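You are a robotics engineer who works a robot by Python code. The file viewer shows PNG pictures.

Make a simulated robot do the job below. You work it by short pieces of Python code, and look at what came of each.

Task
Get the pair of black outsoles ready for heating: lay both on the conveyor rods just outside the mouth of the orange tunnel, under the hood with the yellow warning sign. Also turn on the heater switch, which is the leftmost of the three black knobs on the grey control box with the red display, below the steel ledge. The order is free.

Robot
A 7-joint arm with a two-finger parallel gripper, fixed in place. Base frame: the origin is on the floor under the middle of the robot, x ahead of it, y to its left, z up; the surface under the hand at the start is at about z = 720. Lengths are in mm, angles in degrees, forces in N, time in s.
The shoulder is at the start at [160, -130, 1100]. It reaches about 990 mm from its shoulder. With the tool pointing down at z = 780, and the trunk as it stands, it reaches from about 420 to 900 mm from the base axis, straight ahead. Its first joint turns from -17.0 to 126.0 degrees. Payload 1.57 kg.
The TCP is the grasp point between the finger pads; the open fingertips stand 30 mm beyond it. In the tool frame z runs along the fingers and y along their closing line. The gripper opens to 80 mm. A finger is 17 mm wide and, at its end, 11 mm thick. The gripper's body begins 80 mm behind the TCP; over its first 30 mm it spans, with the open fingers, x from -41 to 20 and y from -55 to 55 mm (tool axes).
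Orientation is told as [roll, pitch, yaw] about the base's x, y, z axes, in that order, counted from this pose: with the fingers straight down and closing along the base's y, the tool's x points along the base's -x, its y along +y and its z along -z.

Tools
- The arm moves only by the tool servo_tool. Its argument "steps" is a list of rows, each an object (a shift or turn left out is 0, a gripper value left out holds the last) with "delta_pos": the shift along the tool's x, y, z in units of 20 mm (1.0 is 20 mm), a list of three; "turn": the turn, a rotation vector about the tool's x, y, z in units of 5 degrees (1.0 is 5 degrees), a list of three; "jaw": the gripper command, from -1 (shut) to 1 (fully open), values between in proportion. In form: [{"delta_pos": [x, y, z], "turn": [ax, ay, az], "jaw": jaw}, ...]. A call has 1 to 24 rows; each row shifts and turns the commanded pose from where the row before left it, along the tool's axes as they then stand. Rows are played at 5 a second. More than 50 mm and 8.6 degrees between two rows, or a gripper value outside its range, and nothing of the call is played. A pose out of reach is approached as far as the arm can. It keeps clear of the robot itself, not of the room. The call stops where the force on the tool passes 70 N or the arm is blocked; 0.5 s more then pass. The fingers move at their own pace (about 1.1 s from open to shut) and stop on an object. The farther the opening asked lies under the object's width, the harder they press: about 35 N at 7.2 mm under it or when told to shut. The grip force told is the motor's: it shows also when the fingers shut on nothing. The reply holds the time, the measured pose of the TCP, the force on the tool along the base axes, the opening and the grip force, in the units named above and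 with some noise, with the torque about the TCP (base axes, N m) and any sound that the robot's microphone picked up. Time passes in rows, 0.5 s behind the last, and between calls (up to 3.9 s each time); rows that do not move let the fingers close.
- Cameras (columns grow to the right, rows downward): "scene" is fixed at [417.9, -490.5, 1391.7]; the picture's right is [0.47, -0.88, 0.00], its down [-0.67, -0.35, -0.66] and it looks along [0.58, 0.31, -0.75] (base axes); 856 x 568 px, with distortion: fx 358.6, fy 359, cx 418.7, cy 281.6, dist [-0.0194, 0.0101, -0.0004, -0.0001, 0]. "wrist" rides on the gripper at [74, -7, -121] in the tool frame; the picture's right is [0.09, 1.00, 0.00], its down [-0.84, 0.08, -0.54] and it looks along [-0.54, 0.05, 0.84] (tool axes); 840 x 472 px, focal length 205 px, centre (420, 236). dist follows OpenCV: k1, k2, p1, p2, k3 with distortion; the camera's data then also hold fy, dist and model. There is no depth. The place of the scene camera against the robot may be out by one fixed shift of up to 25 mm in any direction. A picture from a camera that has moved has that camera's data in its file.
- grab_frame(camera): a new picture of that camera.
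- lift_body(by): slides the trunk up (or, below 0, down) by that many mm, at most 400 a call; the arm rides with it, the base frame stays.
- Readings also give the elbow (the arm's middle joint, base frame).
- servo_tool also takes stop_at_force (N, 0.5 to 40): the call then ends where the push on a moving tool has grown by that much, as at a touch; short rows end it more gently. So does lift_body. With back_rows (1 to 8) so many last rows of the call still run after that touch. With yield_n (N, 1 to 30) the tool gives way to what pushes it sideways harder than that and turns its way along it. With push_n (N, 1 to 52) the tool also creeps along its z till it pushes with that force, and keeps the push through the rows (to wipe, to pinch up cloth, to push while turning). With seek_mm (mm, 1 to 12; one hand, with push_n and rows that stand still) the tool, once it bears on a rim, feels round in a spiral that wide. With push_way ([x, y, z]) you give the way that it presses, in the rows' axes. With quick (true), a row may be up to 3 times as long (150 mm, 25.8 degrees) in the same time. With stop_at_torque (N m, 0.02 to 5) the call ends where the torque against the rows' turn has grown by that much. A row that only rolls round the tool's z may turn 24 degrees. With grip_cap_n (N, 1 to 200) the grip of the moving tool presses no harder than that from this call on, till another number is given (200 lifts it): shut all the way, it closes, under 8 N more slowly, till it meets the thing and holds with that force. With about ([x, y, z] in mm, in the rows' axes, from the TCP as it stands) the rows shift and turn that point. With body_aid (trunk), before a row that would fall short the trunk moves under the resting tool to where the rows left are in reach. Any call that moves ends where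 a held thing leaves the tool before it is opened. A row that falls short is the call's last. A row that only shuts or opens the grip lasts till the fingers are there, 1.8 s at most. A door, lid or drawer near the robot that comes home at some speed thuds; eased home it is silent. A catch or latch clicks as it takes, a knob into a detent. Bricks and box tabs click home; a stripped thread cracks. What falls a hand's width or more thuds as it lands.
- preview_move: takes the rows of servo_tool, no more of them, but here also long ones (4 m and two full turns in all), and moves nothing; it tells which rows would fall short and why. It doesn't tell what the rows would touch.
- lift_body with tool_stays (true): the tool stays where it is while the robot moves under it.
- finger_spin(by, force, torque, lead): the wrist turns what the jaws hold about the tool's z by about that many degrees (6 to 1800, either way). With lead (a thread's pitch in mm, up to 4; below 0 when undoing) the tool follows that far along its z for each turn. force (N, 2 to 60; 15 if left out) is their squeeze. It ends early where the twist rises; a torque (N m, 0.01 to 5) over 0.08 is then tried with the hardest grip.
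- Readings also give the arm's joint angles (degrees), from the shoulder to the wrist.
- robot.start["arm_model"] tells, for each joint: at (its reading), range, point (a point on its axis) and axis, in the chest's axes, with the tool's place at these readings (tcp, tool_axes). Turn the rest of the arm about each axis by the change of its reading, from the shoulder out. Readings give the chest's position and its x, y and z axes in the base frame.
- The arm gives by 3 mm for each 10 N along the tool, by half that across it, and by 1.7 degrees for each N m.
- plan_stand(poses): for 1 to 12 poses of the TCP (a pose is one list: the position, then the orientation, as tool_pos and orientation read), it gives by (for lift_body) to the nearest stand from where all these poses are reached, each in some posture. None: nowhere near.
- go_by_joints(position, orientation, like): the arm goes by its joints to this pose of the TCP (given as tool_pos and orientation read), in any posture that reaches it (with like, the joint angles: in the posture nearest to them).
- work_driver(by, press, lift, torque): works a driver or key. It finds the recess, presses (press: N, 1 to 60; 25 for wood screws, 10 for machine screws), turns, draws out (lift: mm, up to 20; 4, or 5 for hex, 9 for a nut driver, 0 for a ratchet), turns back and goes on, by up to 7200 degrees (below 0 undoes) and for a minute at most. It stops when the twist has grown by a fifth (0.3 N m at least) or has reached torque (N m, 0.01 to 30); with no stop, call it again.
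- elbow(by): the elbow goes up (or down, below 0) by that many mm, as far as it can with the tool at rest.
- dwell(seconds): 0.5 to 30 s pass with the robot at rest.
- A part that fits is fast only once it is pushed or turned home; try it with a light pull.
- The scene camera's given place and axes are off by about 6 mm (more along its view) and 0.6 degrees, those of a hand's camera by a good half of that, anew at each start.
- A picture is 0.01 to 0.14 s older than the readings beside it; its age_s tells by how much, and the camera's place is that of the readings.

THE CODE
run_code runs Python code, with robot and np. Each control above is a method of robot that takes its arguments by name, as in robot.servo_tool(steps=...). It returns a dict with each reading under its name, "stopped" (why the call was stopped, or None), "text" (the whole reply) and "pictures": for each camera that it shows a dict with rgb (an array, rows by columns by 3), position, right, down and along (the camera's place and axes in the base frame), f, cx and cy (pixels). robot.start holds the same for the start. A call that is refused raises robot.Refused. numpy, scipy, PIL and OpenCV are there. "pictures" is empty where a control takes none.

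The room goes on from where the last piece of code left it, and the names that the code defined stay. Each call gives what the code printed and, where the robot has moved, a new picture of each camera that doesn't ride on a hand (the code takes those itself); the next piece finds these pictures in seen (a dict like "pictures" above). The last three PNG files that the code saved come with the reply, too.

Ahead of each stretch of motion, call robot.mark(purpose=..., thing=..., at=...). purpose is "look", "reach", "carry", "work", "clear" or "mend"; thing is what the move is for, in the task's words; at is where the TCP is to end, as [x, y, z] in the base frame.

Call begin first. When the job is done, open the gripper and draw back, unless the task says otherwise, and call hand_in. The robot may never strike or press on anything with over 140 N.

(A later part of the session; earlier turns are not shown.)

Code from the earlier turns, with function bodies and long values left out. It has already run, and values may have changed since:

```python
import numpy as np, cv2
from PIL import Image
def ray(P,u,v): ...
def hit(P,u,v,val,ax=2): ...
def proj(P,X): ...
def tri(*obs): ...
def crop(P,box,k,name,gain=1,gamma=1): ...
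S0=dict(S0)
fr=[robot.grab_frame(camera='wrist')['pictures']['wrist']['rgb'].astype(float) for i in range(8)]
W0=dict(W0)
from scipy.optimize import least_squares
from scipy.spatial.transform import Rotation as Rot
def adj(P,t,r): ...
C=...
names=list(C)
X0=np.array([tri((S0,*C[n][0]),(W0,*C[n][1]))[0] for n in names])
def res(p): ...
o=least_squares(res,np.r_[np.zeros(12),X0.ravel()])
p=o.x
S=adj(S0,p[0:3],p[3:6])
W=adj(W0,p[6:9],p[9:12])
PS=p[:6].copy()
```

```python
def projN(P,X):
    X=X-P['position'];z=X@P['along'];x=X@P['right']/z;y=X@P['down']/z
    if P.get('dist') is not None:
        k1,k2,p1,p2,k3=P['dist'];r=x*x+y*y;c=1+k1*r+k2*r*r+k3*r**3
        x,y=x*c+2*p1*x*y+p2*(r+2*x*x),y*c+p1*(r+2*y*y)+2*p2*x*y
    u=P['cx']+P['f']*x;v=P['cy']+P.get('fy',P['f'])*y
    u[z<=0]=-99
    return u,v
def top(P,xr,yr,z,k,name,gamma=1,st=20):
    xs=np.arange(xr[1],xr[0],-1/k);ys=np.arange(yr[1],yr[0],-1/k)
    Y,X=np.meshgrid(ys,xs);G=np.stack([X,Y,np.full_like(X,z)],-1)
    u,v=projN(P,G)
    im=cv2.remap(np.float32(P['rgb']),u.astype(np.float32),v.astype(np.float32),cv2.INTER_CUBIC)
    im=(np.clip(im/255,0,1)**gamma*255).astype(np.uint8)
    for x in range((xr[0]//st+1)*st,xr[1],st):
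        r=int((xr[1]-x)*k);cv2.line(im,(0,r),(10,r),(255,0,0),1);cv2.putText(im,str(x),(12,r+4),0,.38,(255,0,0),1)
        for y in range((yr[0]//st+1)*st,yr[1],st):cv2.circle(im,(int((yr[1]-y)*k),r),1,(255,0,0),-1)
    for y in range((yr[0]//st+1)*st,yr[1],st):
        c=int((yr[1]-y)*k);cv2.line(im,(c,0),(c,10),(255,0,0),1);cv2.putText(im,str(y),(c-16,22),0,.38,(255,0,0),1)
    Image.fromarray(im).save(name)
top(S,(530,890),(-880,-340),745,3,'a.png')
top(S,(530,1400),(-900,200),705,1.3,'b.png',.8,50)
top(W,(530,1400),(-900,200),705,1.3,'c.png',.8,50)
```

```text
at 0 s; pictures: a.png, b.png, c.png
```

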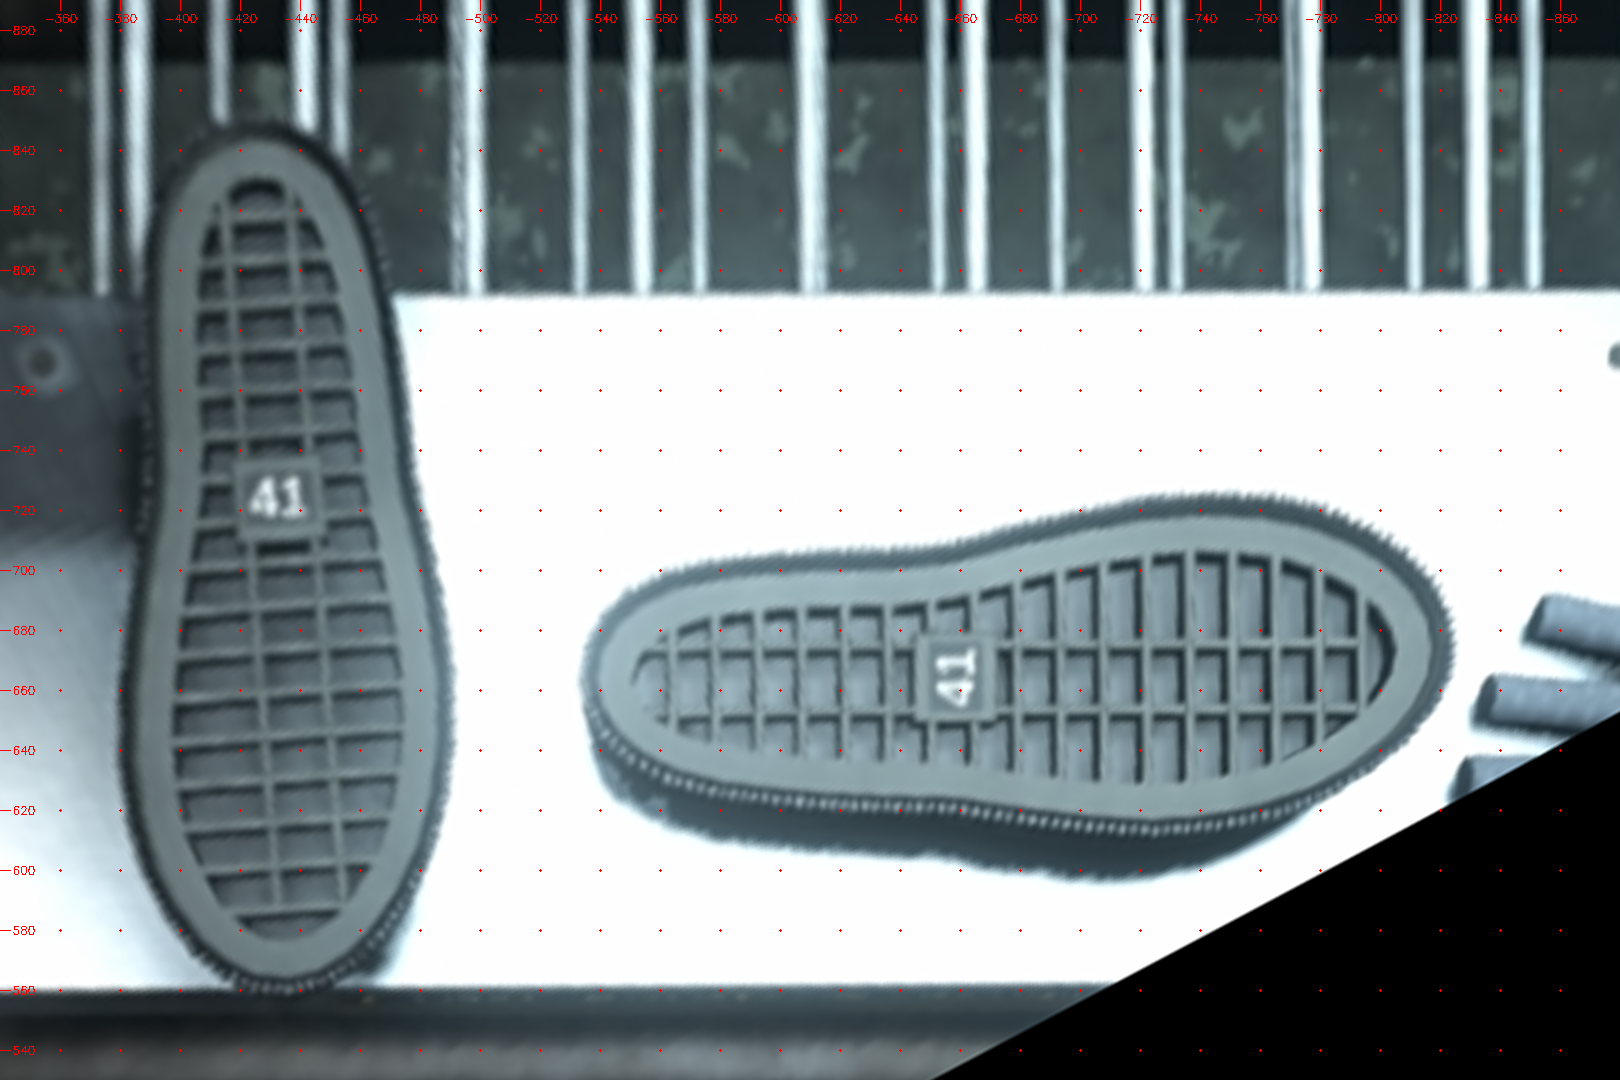

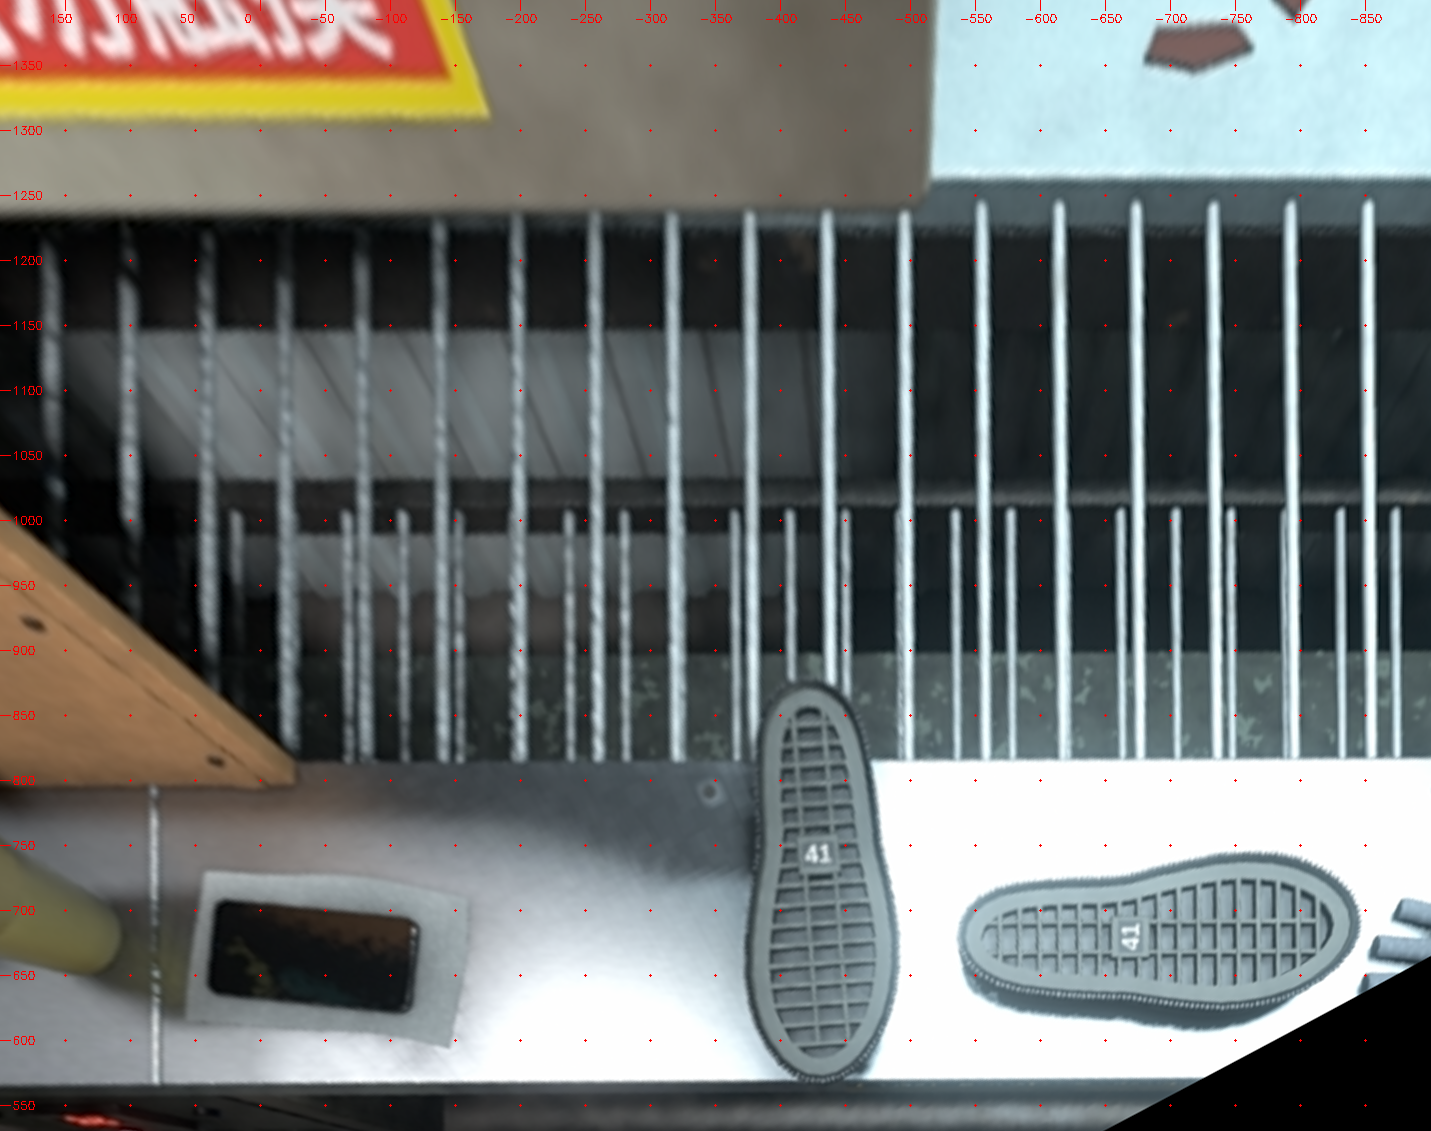

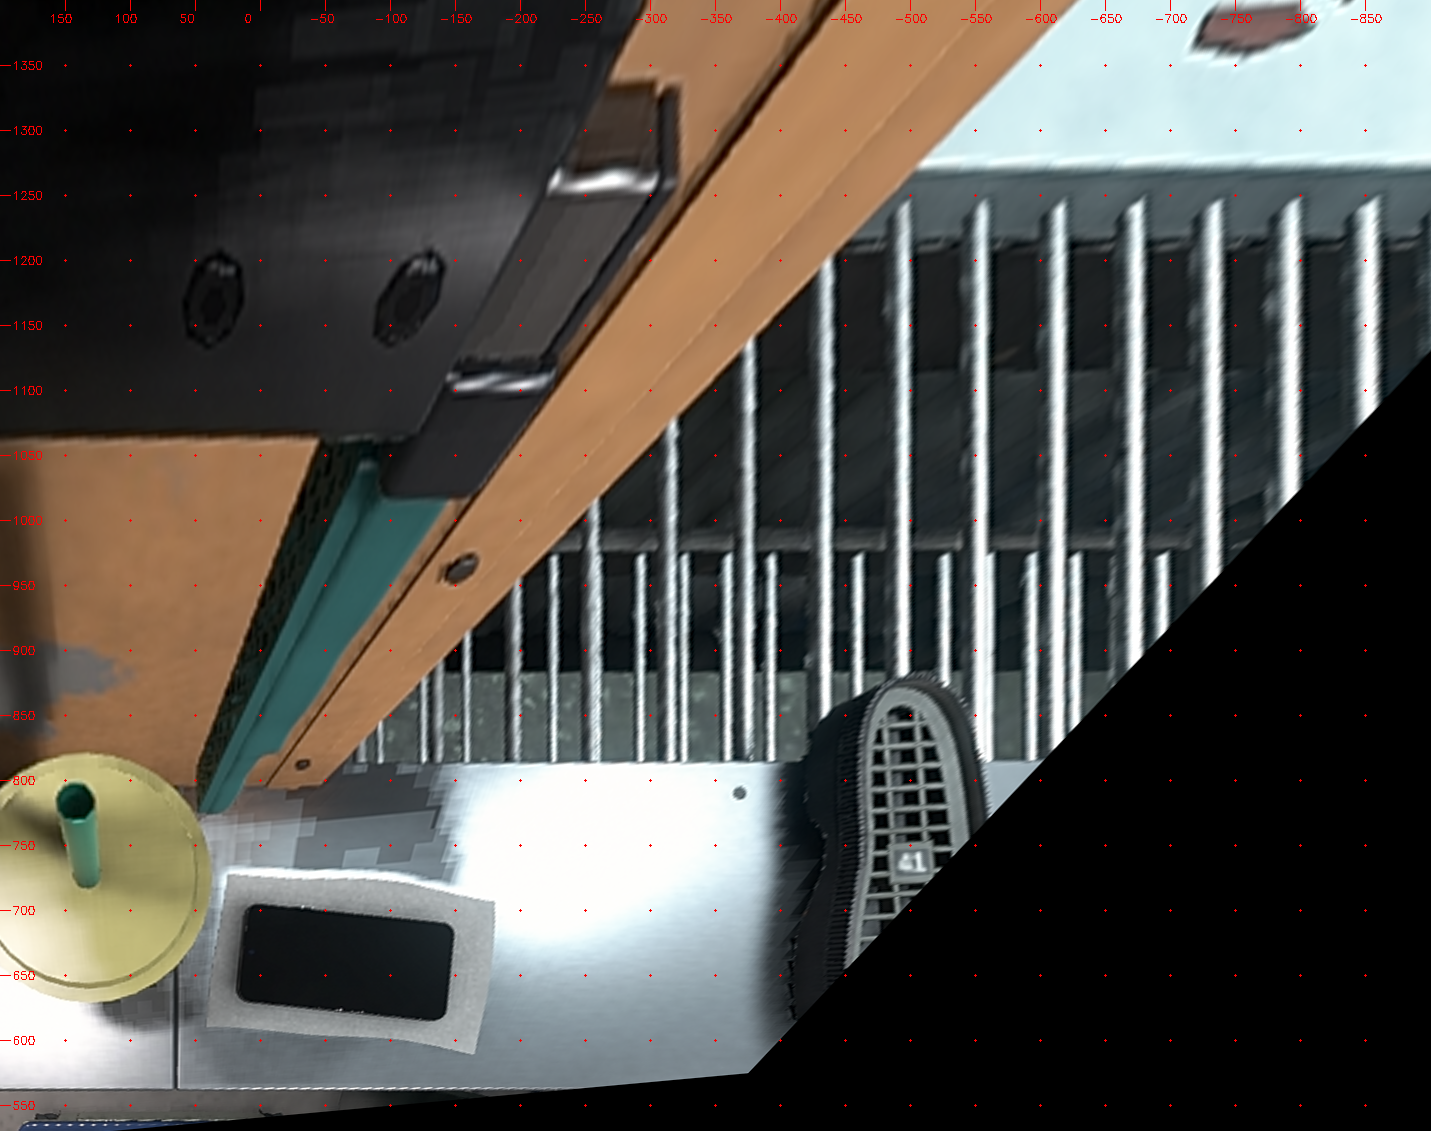

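```python
from scipy.spatial.transform import Slerp
from scipy.interpolate import CubicSpline, PchipInterpolator
R0=np.diag([-1.,1,-1])
def RM(o): return Rot.from_euler('xyz',o,degrees=True).as_matrix()@R0
def OR(R): return Rot.from_matrix(R@R0).as_euler('xyz',degrees=True)
last=robot.start
def cur(): return np.array(last['tool_pos'],float),RM(last['orientation'])
def path(wps,vmax=38,wmax=7,start=None,nmin=3,ease=True):
    p0,Ra=start or cur()
    Ps=np.array([p0]+[np.array(w[0],float) for w in wps]);Rs=[Ra]+[w[1] if np.shape(w[1])==(3,3) else RM(w[1]) for w in wps]
    RR=Rot.from_matrix(np.array(Rs))
    seg=[max(np.linalg.norm(Ps[i+1]-Ps[i])/vmax,np.degrees((RR[i].inv()*RR[i+1]).magnitude())/wmax,1e-3) for i in range(len(wps))]
    T=np.r_[0,np.cumsum(seg)];f=PchipInterpolator(T,Ps);sl=Slerp(T,RR)
    n=max(nmin,int(np.ceil(T[-1]+(1.5 if ease else 0))))
    while True:
        v=np.ones(n)
        if ease and n>=4:v[0]=v[-1]=.45;v[1]=v[-2]=.85
        t=np.clip(np.cumsum(v)/v.sum()*T[-1],0,T[-1])
        out=[(f(a),sl(a).as_matrix()) for a in t]
        d=np.linalg.norm(np.diff(np.array([p0]+[o[0] for o in out]),axis=0),axis=1).max()
        if d<min(49,vmax*1.25):return out
        n+=1
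def rows(poses,jaw=None,start=None):
    p,R=start or cur();out=[]
    for i,(q,Q) in enumerate(poses):
        r={'delta_pos':[float(a) for a in R.T@(q-p)/20],'turn':[float(a) for a in np.degrees(Rot.from_matrix(R.T@Q).as_rotvec())/5]}
        j=jaw[i] if isinstance(jaw,(list,np.ndarray)) else jaw
        if j is not None:r['jaw']=float(j)
        out.append(r);p,R=q,Q
    return out
def show(r):
    global last
    if 'tool_pos' in r:last=r
    print(r['text']);return r
def go(steps,**kw): return show(robot.servo_tool(steps=steps,**kw))
def wpic(n=4):
    L=[robot.grab_frame(camera='wrist')['pictures']['wrist'] for i in range(n)]
    P=dict(L[-1]);P['rgb']=np.mean([l['rgb'].astype(float) for l in L],0)
    for k in('position','right','down','along'):P[k]=np.mean([l[k] for l in L],0)
    P['tool']=cur();return P
def spic(n=6):
    P=dict(S);P['rgb']=np.mean([robot.grab_frame(camera='scene')['pictures']['scene']['rgb'].astype(float) for i in range(n)],0);return P
def save(P,name,k=2,gamma=1):
    Image.fromarray(cv2.resize(((P['rgb']/255)**gamma*255).astype(np.uint8),None,fx=k,fy=k,interpolation=cv2.INTER_CUBIC)).save(name)
AM=robot.start['arm_model']
def FK(q,chest):
    R=np.eye(3);t=np.zeros(3);pts=[]
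    for i in range(7):
        pt=np.array(AM['point'][i]);ax=np.array(AM['axis'][i]);ax=ax/np.linalg.norm(ax)
        pts.append(R@pt+t+chest)
        Ri=Rot.from_rotvec(ax*np.radians(q[i]-AM['at'][i])).as_matrix()
        t=R@(pt-Ri@pt)+t;R=R@Ri
    return R@np.array(AM['tcp'])+t+chest,R@np.array(AM['tool_axes']).T,np.array(pts)
P1=path([([702,108,985],[0,0,0]),([700,-30,985],[0,-4,0]),([715,-300,900],[0,-15,0]),([735,-430,840],[0,-20,0])])
print(len(P1));print(RM([0,-20,0])[:,2])
for q,Q in P1:print(q,OR(Q))
print(robot.preview_move(steps=rows(P1))['text'])
```

```text
19
[ 0.3  0.  -0.9]
[700.6 124.3 946.5] [-0.1  0.   0. ]
[701.8 114.6 979.1] [-0.  0.  0.]
[701.9  96.4 985. ] [ 0.  -0.6  0. ]
[701.3  63.5 985. ] [ 0.  -1.6  0. ]
[700.5  22.3 985. ] [ 0.  -2.6  0. ]
[700.  -18.6 985. ] [ 0.  -3.7  0. ]
[700.2 -54.  983.9] [ 0. -5.  0.]
[700.9 -88.7 978.7] [ 0.  -6.3  0. ]
[ 702.3 -123.2  970. ] [ 0.  -7.7  0. ]
[ 704.1 -157.4  958.6] [ 0.  -9.1  0. ]
[ 706.3 -191.4  945.4] [  0.  -10.5   0. ]
[ 708.7 -225.1  931.2] [  0.  -11.9   0. ]
[ 711.5 -258.6  916.9] [  0.  -13.3   0. ]
[ 714.3 -291.7  903.2] [  0.  -14.7   0. ]
[ 717.6 -324.5  890.1] [  0.  -15.9   0. ]
[ 722.  -356.9  875.9] [  0.  -17.2   0. ]
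[ 727.4 -388.9  860.7] [  0.  -18.4   0. ]
[ 732.3 -415.8  847.3] [  0.  -19.4   0. ]
[ 735. -430.  840.] [  0. -20.   0.]
every row is in reach
at 0 s; pictures: scene
```

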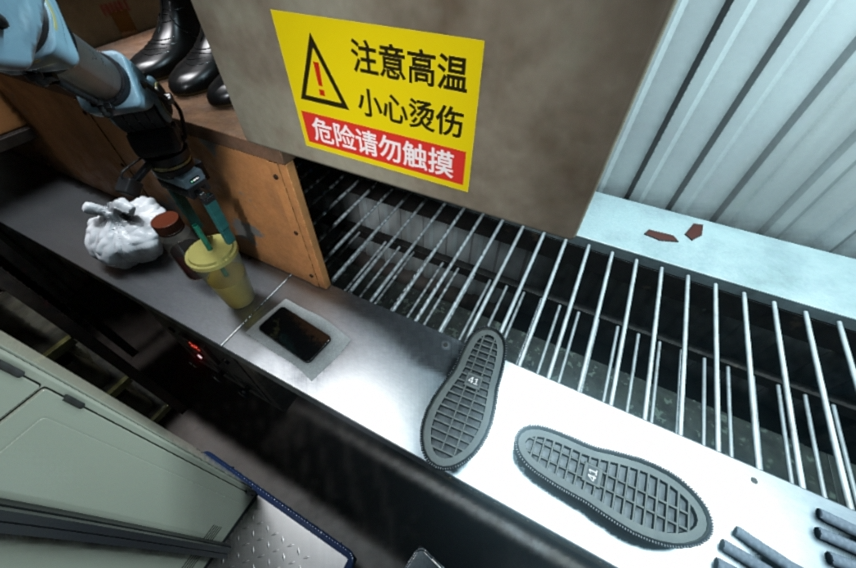

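```python
P1=path([([702,108,985],[0,0,0]),([700,-30,990],[0,-5,0]),([725,-430,985],[0,-20,0])])
robot.mark(purpose='reach',thing='first black outsole',at=[725,-430,835])
r=go(rows(P1,1))
W1=wpic();save(W1,'a.png')
```

```text
clock: 4.7
tool_pos: [724.9, -429.7, 985.6]
orientation: [0.1, -19.9, 0.0]
force: [-0.5, 1.1, 0.0]
torque: [-0.02, 0.02, 0.0]
finger_gap: 80.1
grasp_force: 0.0
joint angles: [58.6, 43.5, 40.6, 93.1, -28.6, 36.1, -9.8]
elbow: [336.9, -370.9, 1372.5]
joints allow a turn about the tool's z of: [240.0, -190.0]
trunk travel left (down, up): [-675.0, 115.0]
chest position: [159.8, -0.5, 1098.5]
chest axes: [[1.0, -0.0001, -0.0005], [0.0001, 1.0, 0.0003], [0.0005, -0.0003, 1.0]]
at 5 s; pictures: scene, a.png
```

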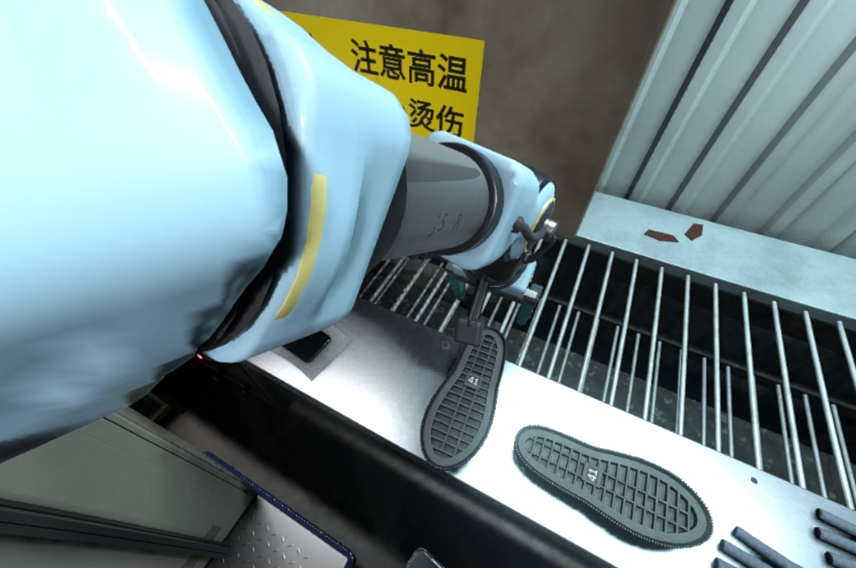

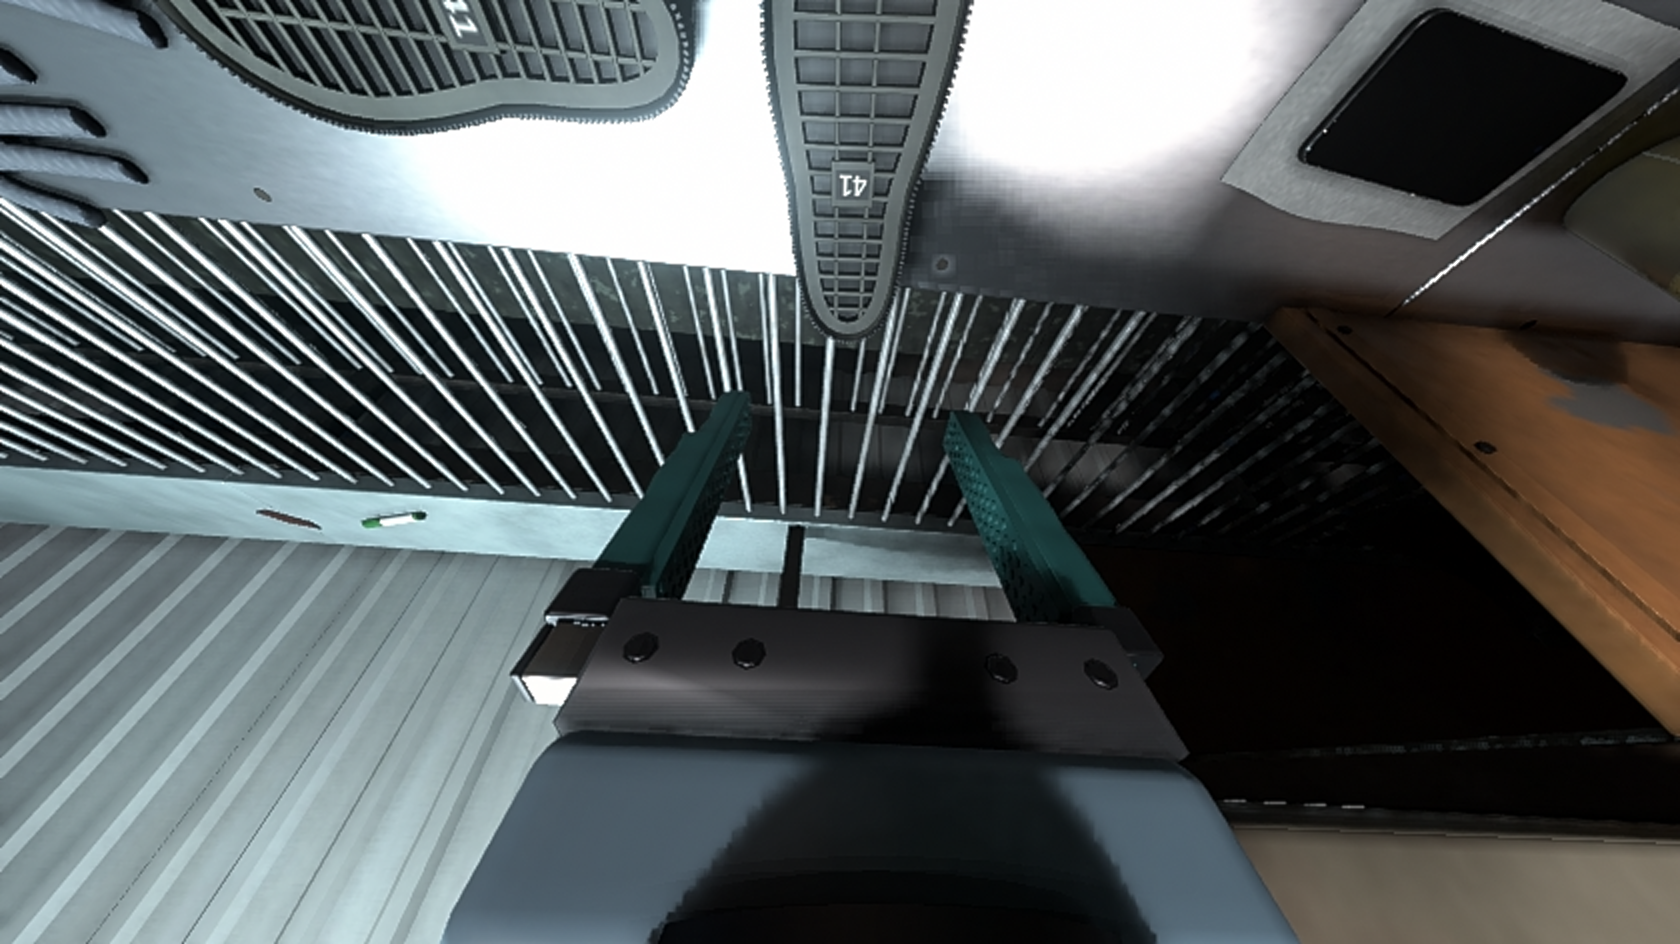

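```python
robot.mark(purpose='reach',thing='first black outsole',at=[725,-430,815])
r=show(robot.lift_body(by=-170))
W2=wpic();save(W2,'a.png')
crop(W2,(300,0,560,300),4,'b.png')
```

```text
clock: 7.4
tool_pos: [723.5, -429.7, 816.8]
orientation: [0.2, -19.9, 0.0]
force: [0.3, 0.8, 0.3]
torque: [0.01, 0.01, -0.01]
finger_gap: 80.1
grasp_force: 0.1
joint angles: [58.8, 43.7, 41.0, 93.1, -29.2, 36.2, -9.4]
elbow: [335.5, -373.3, 1203.3]
trunk travel left (down, up): [-505.0, 285.0]
chest position: [160.9, -0.1, 928.5]
chest axes: [[1.0, 0.0, -0.0005], [0.0, 1.0, 0.0003], [0.0005, -0.0003, 1.0]]
at 7 s; pictures: scene, a.png, b.png
```

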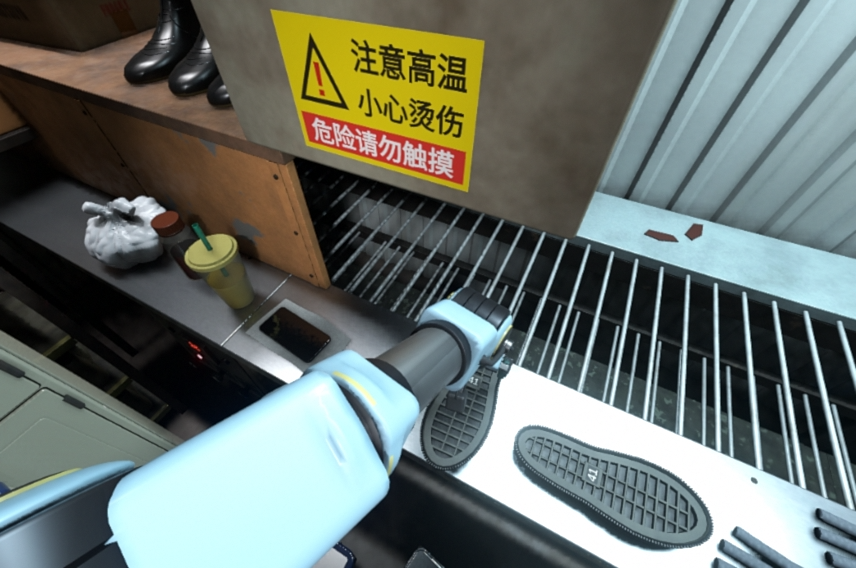

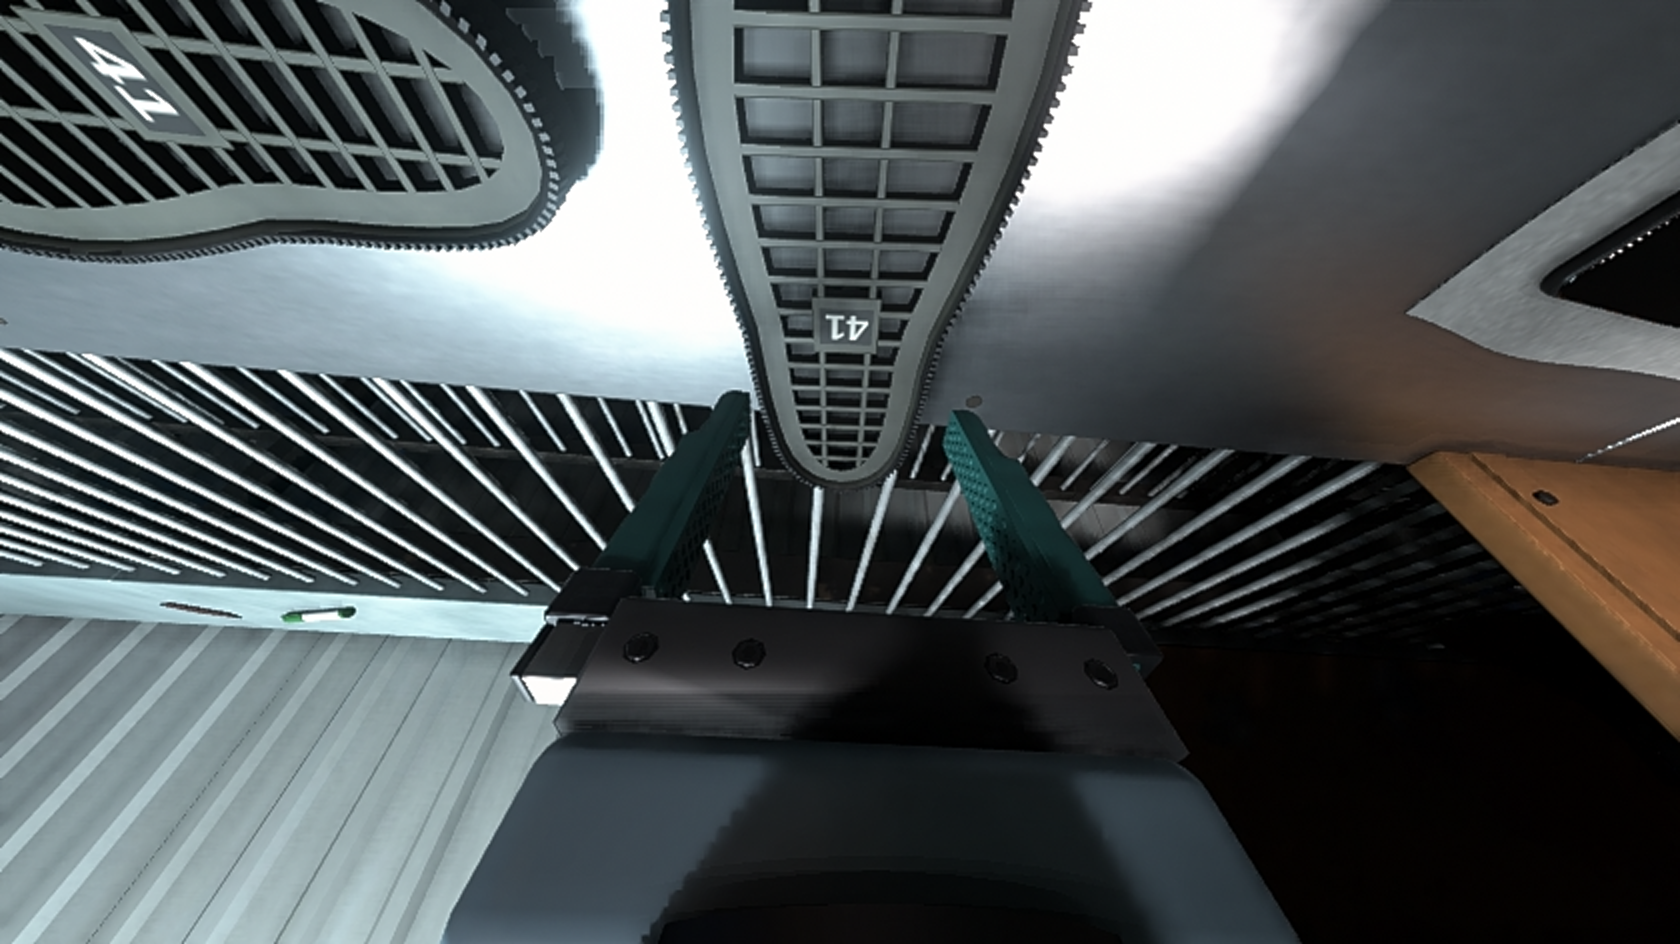

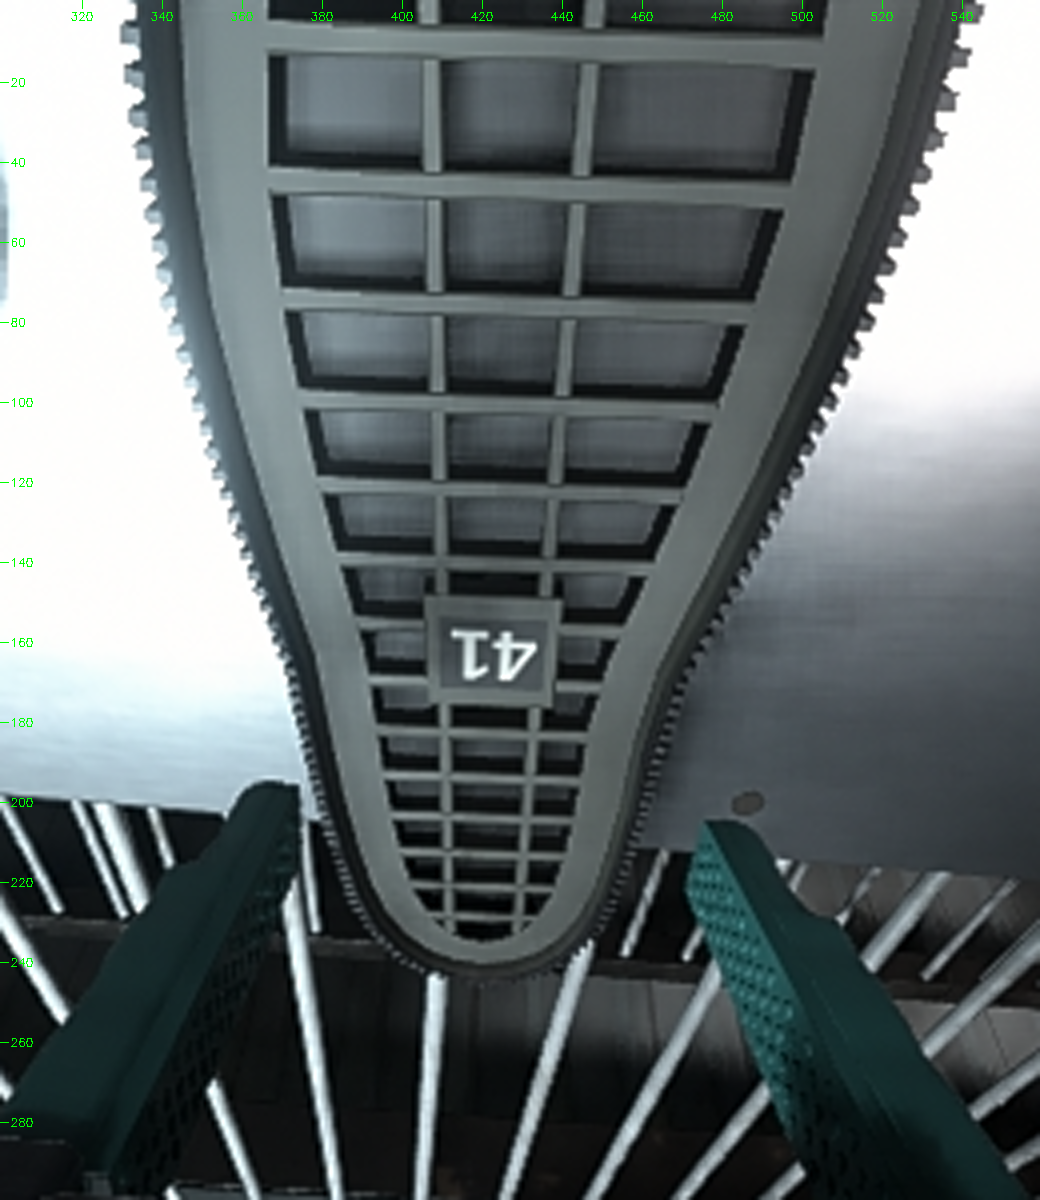

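```python
W0['tool']=(np.array(robot.start['tool_pos']),RM(robot.start['orientation']))
def adjw(P,c):
    R=P['tool'][1];return adj(P,R@c[:3],R@c[3:6])
V={'S':S0,'0':W0,'1':W1,'2':W2}
O={n:{'S':C[n][0],'0':C[n][1]} for n in C}
O['screw'].update({'1':(470.7,131.7),'2':(486.5,200.2)})
O['41'].update({'1':(425.7,92.7),'2':(422.7,163)})
O['c2'].update({'1':(611.2,90.2),'2':(702.7,156.7)})
O['c3'].update({'1':(718.2,119.2)})
O['bl'].update({'1':(672.2,164.2),'2':(772.2,248.2)})
O['bm'].update({'1':(742.2,223.2)})
O['B41']={'S':(592,473.5),'2':(62.2,38.2)}
O['screw2']={'S':(754,480.3),'1':(130.7,96.7),'2':(0.7,160.2)}
def bundle():
    global S,CW,PTS,PS
    names=list(O);wk=[k for k in V if k!='S']
    X0=np.array([tri(*[(V[k],*uv) for k,uv in O[n].items()])[0] for n in names]);m=12+6*len(wk)
    def cams(p):
        c={'S':adj(S0,p[:3],p[3:6])}
        for i,k in enumerate(wk):c[k]=adj(adjw(V[k],p[6:12]),p[12+6*i:15+6*i],p[15+6*i:18+6*i])
        return c
    def res(p):
        c=cams(p);D=dict(zip(names,p[m:].reshape(-1,3)));r=[]
        for n in names:
            for k,uv in O[n].items():r+=list((proj(c[k],D[n])-uv)/.7)
        for n in('screw','seam'):r.append((D[n][2]-720.5)/3)
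        for n in('c1','c2','c3','c4','seam','screw2'):r.append((D[n][2]-D['screw'][2])/1.5)
        for n in('bt','bm'):r+=list((D[n][:2]-D['bl'][:2])/.7)
        r+=list((proj(c['S'],[699.8,77,895.6])-[231,242.7])/1.5)
        tp,R=W2['tool'];w=adjw(W2,p[6:12])
        a=proj(w,tp+R@[7,40,30]);b=proj(w,tp+R@[7,-40,30])
        r+=list(((a+b)/2-[424.3,200])/[.7,2.5])
        r+=list(p[0:3]/14)+list(p[3:6]/.5)+list(p[6:9]/3)+list(p[9:12]/.35)+list((p[12:m].reshape(-1,6)/[.6,.6,.6,.12,.12,.12]).ravel())
        return np.array(r)
    o=least_squares(res,np.r_[np.zeros(m),X0.ravel()]);p=o.x
    print(np.round(p[:12],2).tolist(),o.cost,np.abs(o.fun).max())
    PTS=dict(zip(names,p[m:].reshape(-1,3)));c=cams(p);S=c['S'];CW=p[6:12];PS=p[:6]
    return c
cs=bundle()
for n in PTS:print(n,PTS[n])
tp,R=W2['tool'];w=adjw(W2,CW);print(proj(w,tp+R@[7,40,30]),proj(w,tp+R@[7,-40,30]))
print('heel end',tri((cs['1'],423.2,170),(cs['2'],420,244),(cs['0'],92,221)))
top(cs['2'],(620,870),(-520,-340),748,5,'a.png',.7,10)
top(cs['1'],(620,870),(-520,-340),748,5,'b.png',.7,10)
crop(W0,(0,20,140,240),6,'c.png',1.6,.5)
```

```text
[2.36, 3.41, -22.74, 0.43, 0.65, -0.22, -2.04, -1.72, -2.59, 0.31, -0.55, 0.04] 18.802831347412113 1.7923011091397714
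bt [ 783.2   -8.5 1018.5]
bm [783.1  -8.4 888.8]
bl [783.1  -8.5 759. ]
c3 [723.8  30.3 719.7]
c4 [612.   45.3 719.6]
c1 [ 591.3 -151.9  719.4]
c2 [ 703.1 -166.5  720.4]
screw [ 783.2 -348.9  719.2]
seam [565.5  67.2 718.7]
straw [676.1 126.  939.8]
cap [688.6 271.9 887.5]
41 [ 724.2 -433.   743.1]
scr1 [1399.3 -796.6  722.6]
scr2 [1339.3 -719.3  722.9]
B41 [ 660.6 -657.5  746.1]
screw2 [ 784.9 -898.4  719.4]
[474.3 203.7] [374.3 194.7]
heel end (array([ 849.3, -424.4,  746. ]), [0.5, 0.4, 0.1])
at 7 s; pictures: a.png, b.png, c.png
```

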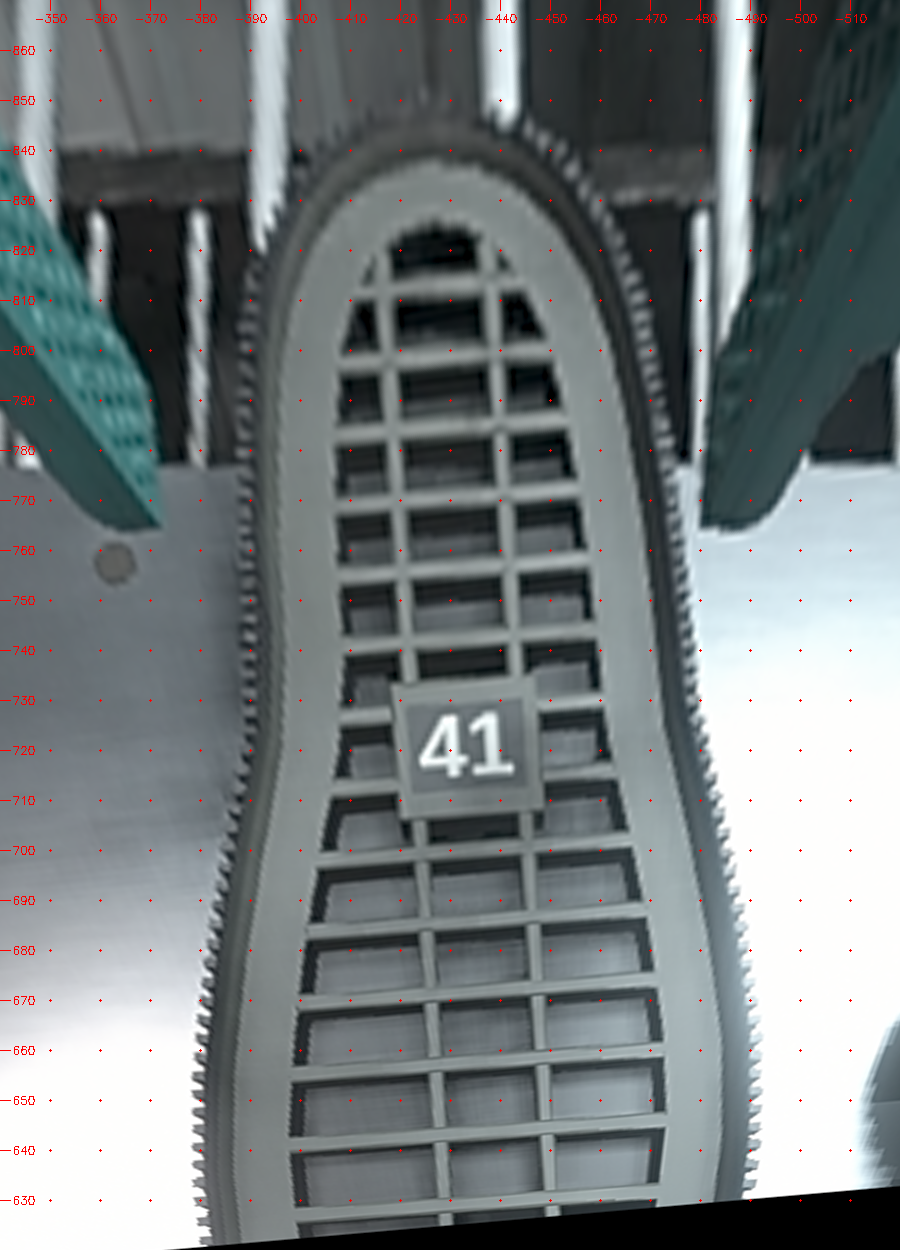

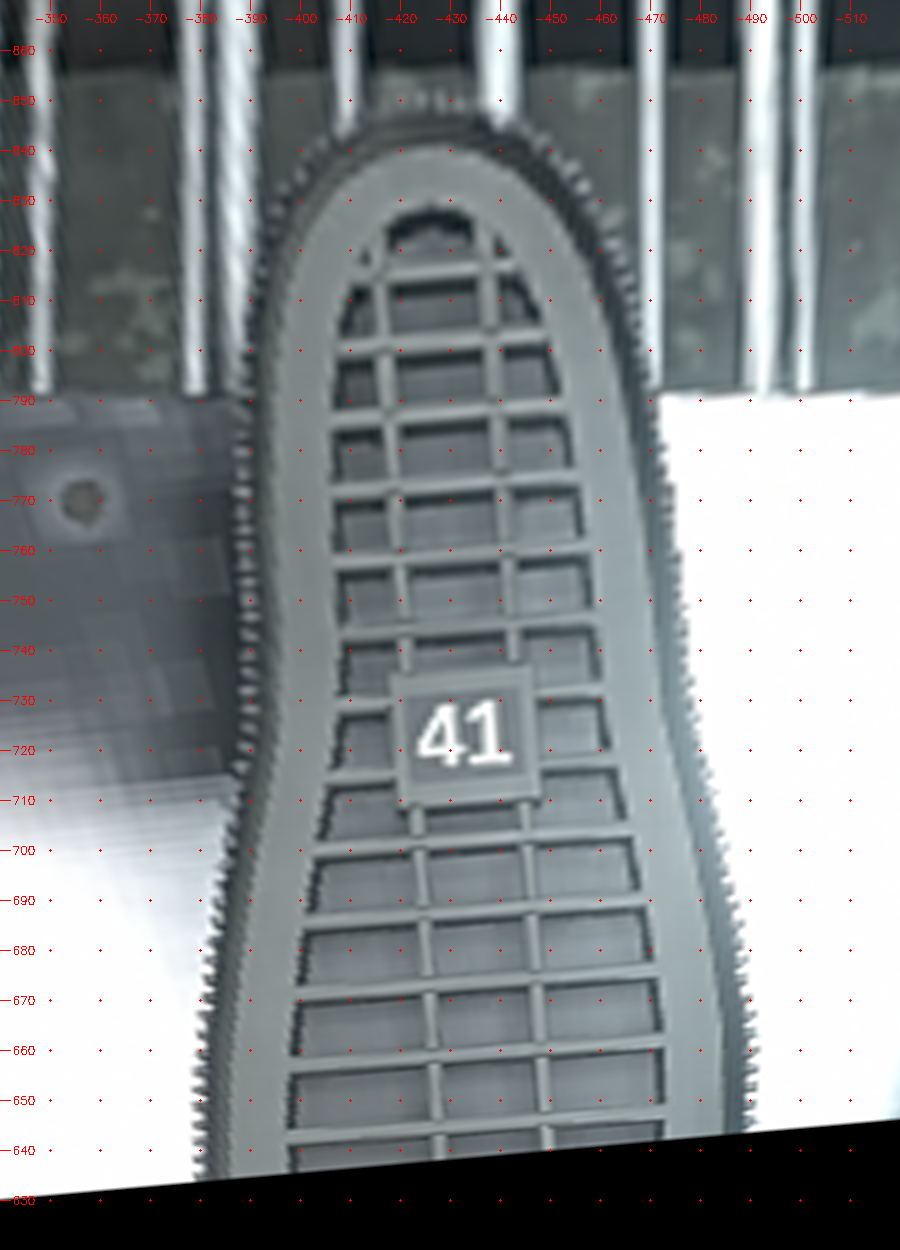

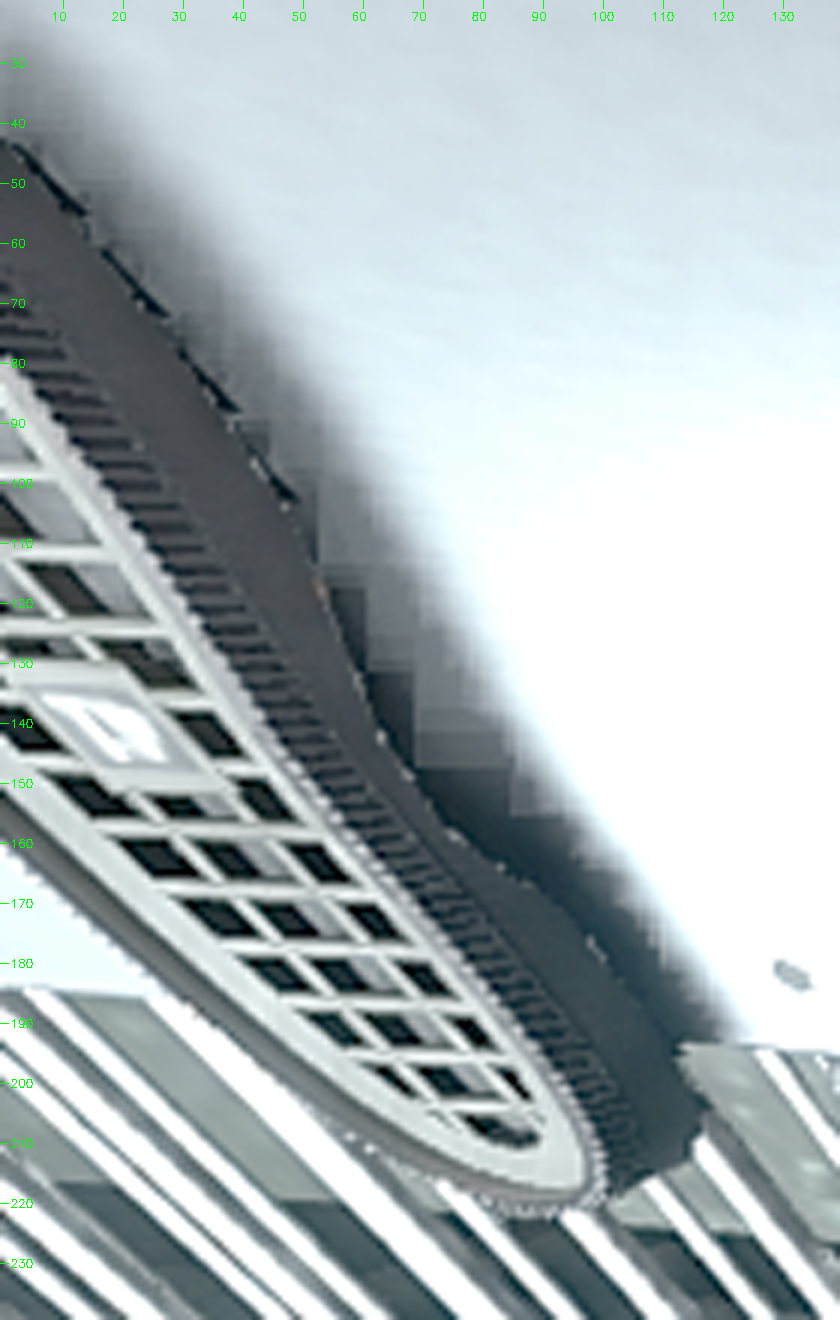

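```python
crop(cs['1'],(560,330,840,472),5,'a.png',1.5,.6)
def line_y(*obs):
    A=[];b=[]
    for P,u,v in obs:
        o,d=ray(P,u,v);n=np.array([d[2],-d[0]]);n/=np.linalg.norm(n);A.append(n);b.append(n@o[[0,2]])
    return np.linalg.lstsq(np.array(A),np.array(b),rcond=None)[0]
print('hood edge',line_y((S,574,237),(S,294,157),(cs['1'],620,411),(cs['1'],838,420)))
for uv in [(2,43),(30,73),(48,103),(62,142),(75,158),(88,167),(112,193),(117,205)]:print(uv,hit(cs['0'],*uv,720))
for uv in [(2,79),(30,124),(60,160),(88,190),(99,210)]:print(uv,hit(cs['0'],*uv,747))
im=cv2.resize(S0['rgb'][0:260,0:300].astype(np.uint8),None,fx=4,fy=4,interpolation=cv2.INTER_CUBIC)
t,R,pts=FK(AM['at'],np.array([161.6,.5,1099.2]));wc=pts[5]
def dot(X,c=(255,0,0)):
    u=(proj(S,X)+.5)*4;cv2.circle(im,(int(u[0]),int(u[1])),3,c,-1)
dot(wc,(0,255,0))
for r_ in (40,50,60):
    dot(wc+[0,0,r_]);dot(wc+[r_,0,0],(255,255,0));dot(wc+[r_*.7,0,r_*.7],(255,0,255));dot(wc+[r_*.5,-r_*.85,0],(0,255,255))
Image.fromarray(im).save('b.png')
S2=spic();im=cv2.resize(S2['rgb'][260:460,340:560].astype(np.uint8),None,fx=5,fy=5,interpolation=cv2.INTER_CUBIC)
t,R,pts=FK(last['joint angles'],np.array(last['chest position']));wc=pts[5];print(t,wc)
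def dot(X,c=(255,0,0)):
    u=(proj(S,X)+.5-[340,260])*5;cv2.circle(im,(int(u[0]),int(u[1])),3,c,-1)
dot(wc,(0,255,0))
for r_ in (40,50,60):
    dot(wc+[r_*.7,0,r_*.7],(255,0,255));dot(wc+[0,r_,0],(255,255,0));dot(wc+[0,-r_,0],(0,255,255))
Image.fromarray(im).save('c.png')
```

```text
hood edge [ 773.5 1083.5]
(2, 43) [ 615.9 -386.7  720. ]
(30, 73) [ 643.6 -380.1  720. ]
(48, 103) [ 676.3 -386.2  720. ]
(62, 142) [ 727.4 -409.6  720. ]
(75, 158) [ 750.3 -409.3  720. ]
(88, 167) [ 763.2 -400.   720. ]
(112, 193) [ 806.2 -393.7  720. ]
(117, 205) [ 829.2 -401.3  720. ]
(2, 79) [ 651.4 -377.7  747. ]
(30, 124) [ 699.6 -389.4  747. ]
(60, 160) [ 745.2 -389.8  747. ]
(88, 190) [ 789.8 -385.4  747. ]
(99, 210) [ 825.1 -394.8  747. ]
[ 723.9 -430.2  815.7] [ 647.  -430.7 1027.1]
at 7 s; pictures: a.png, b.png, c.png
```

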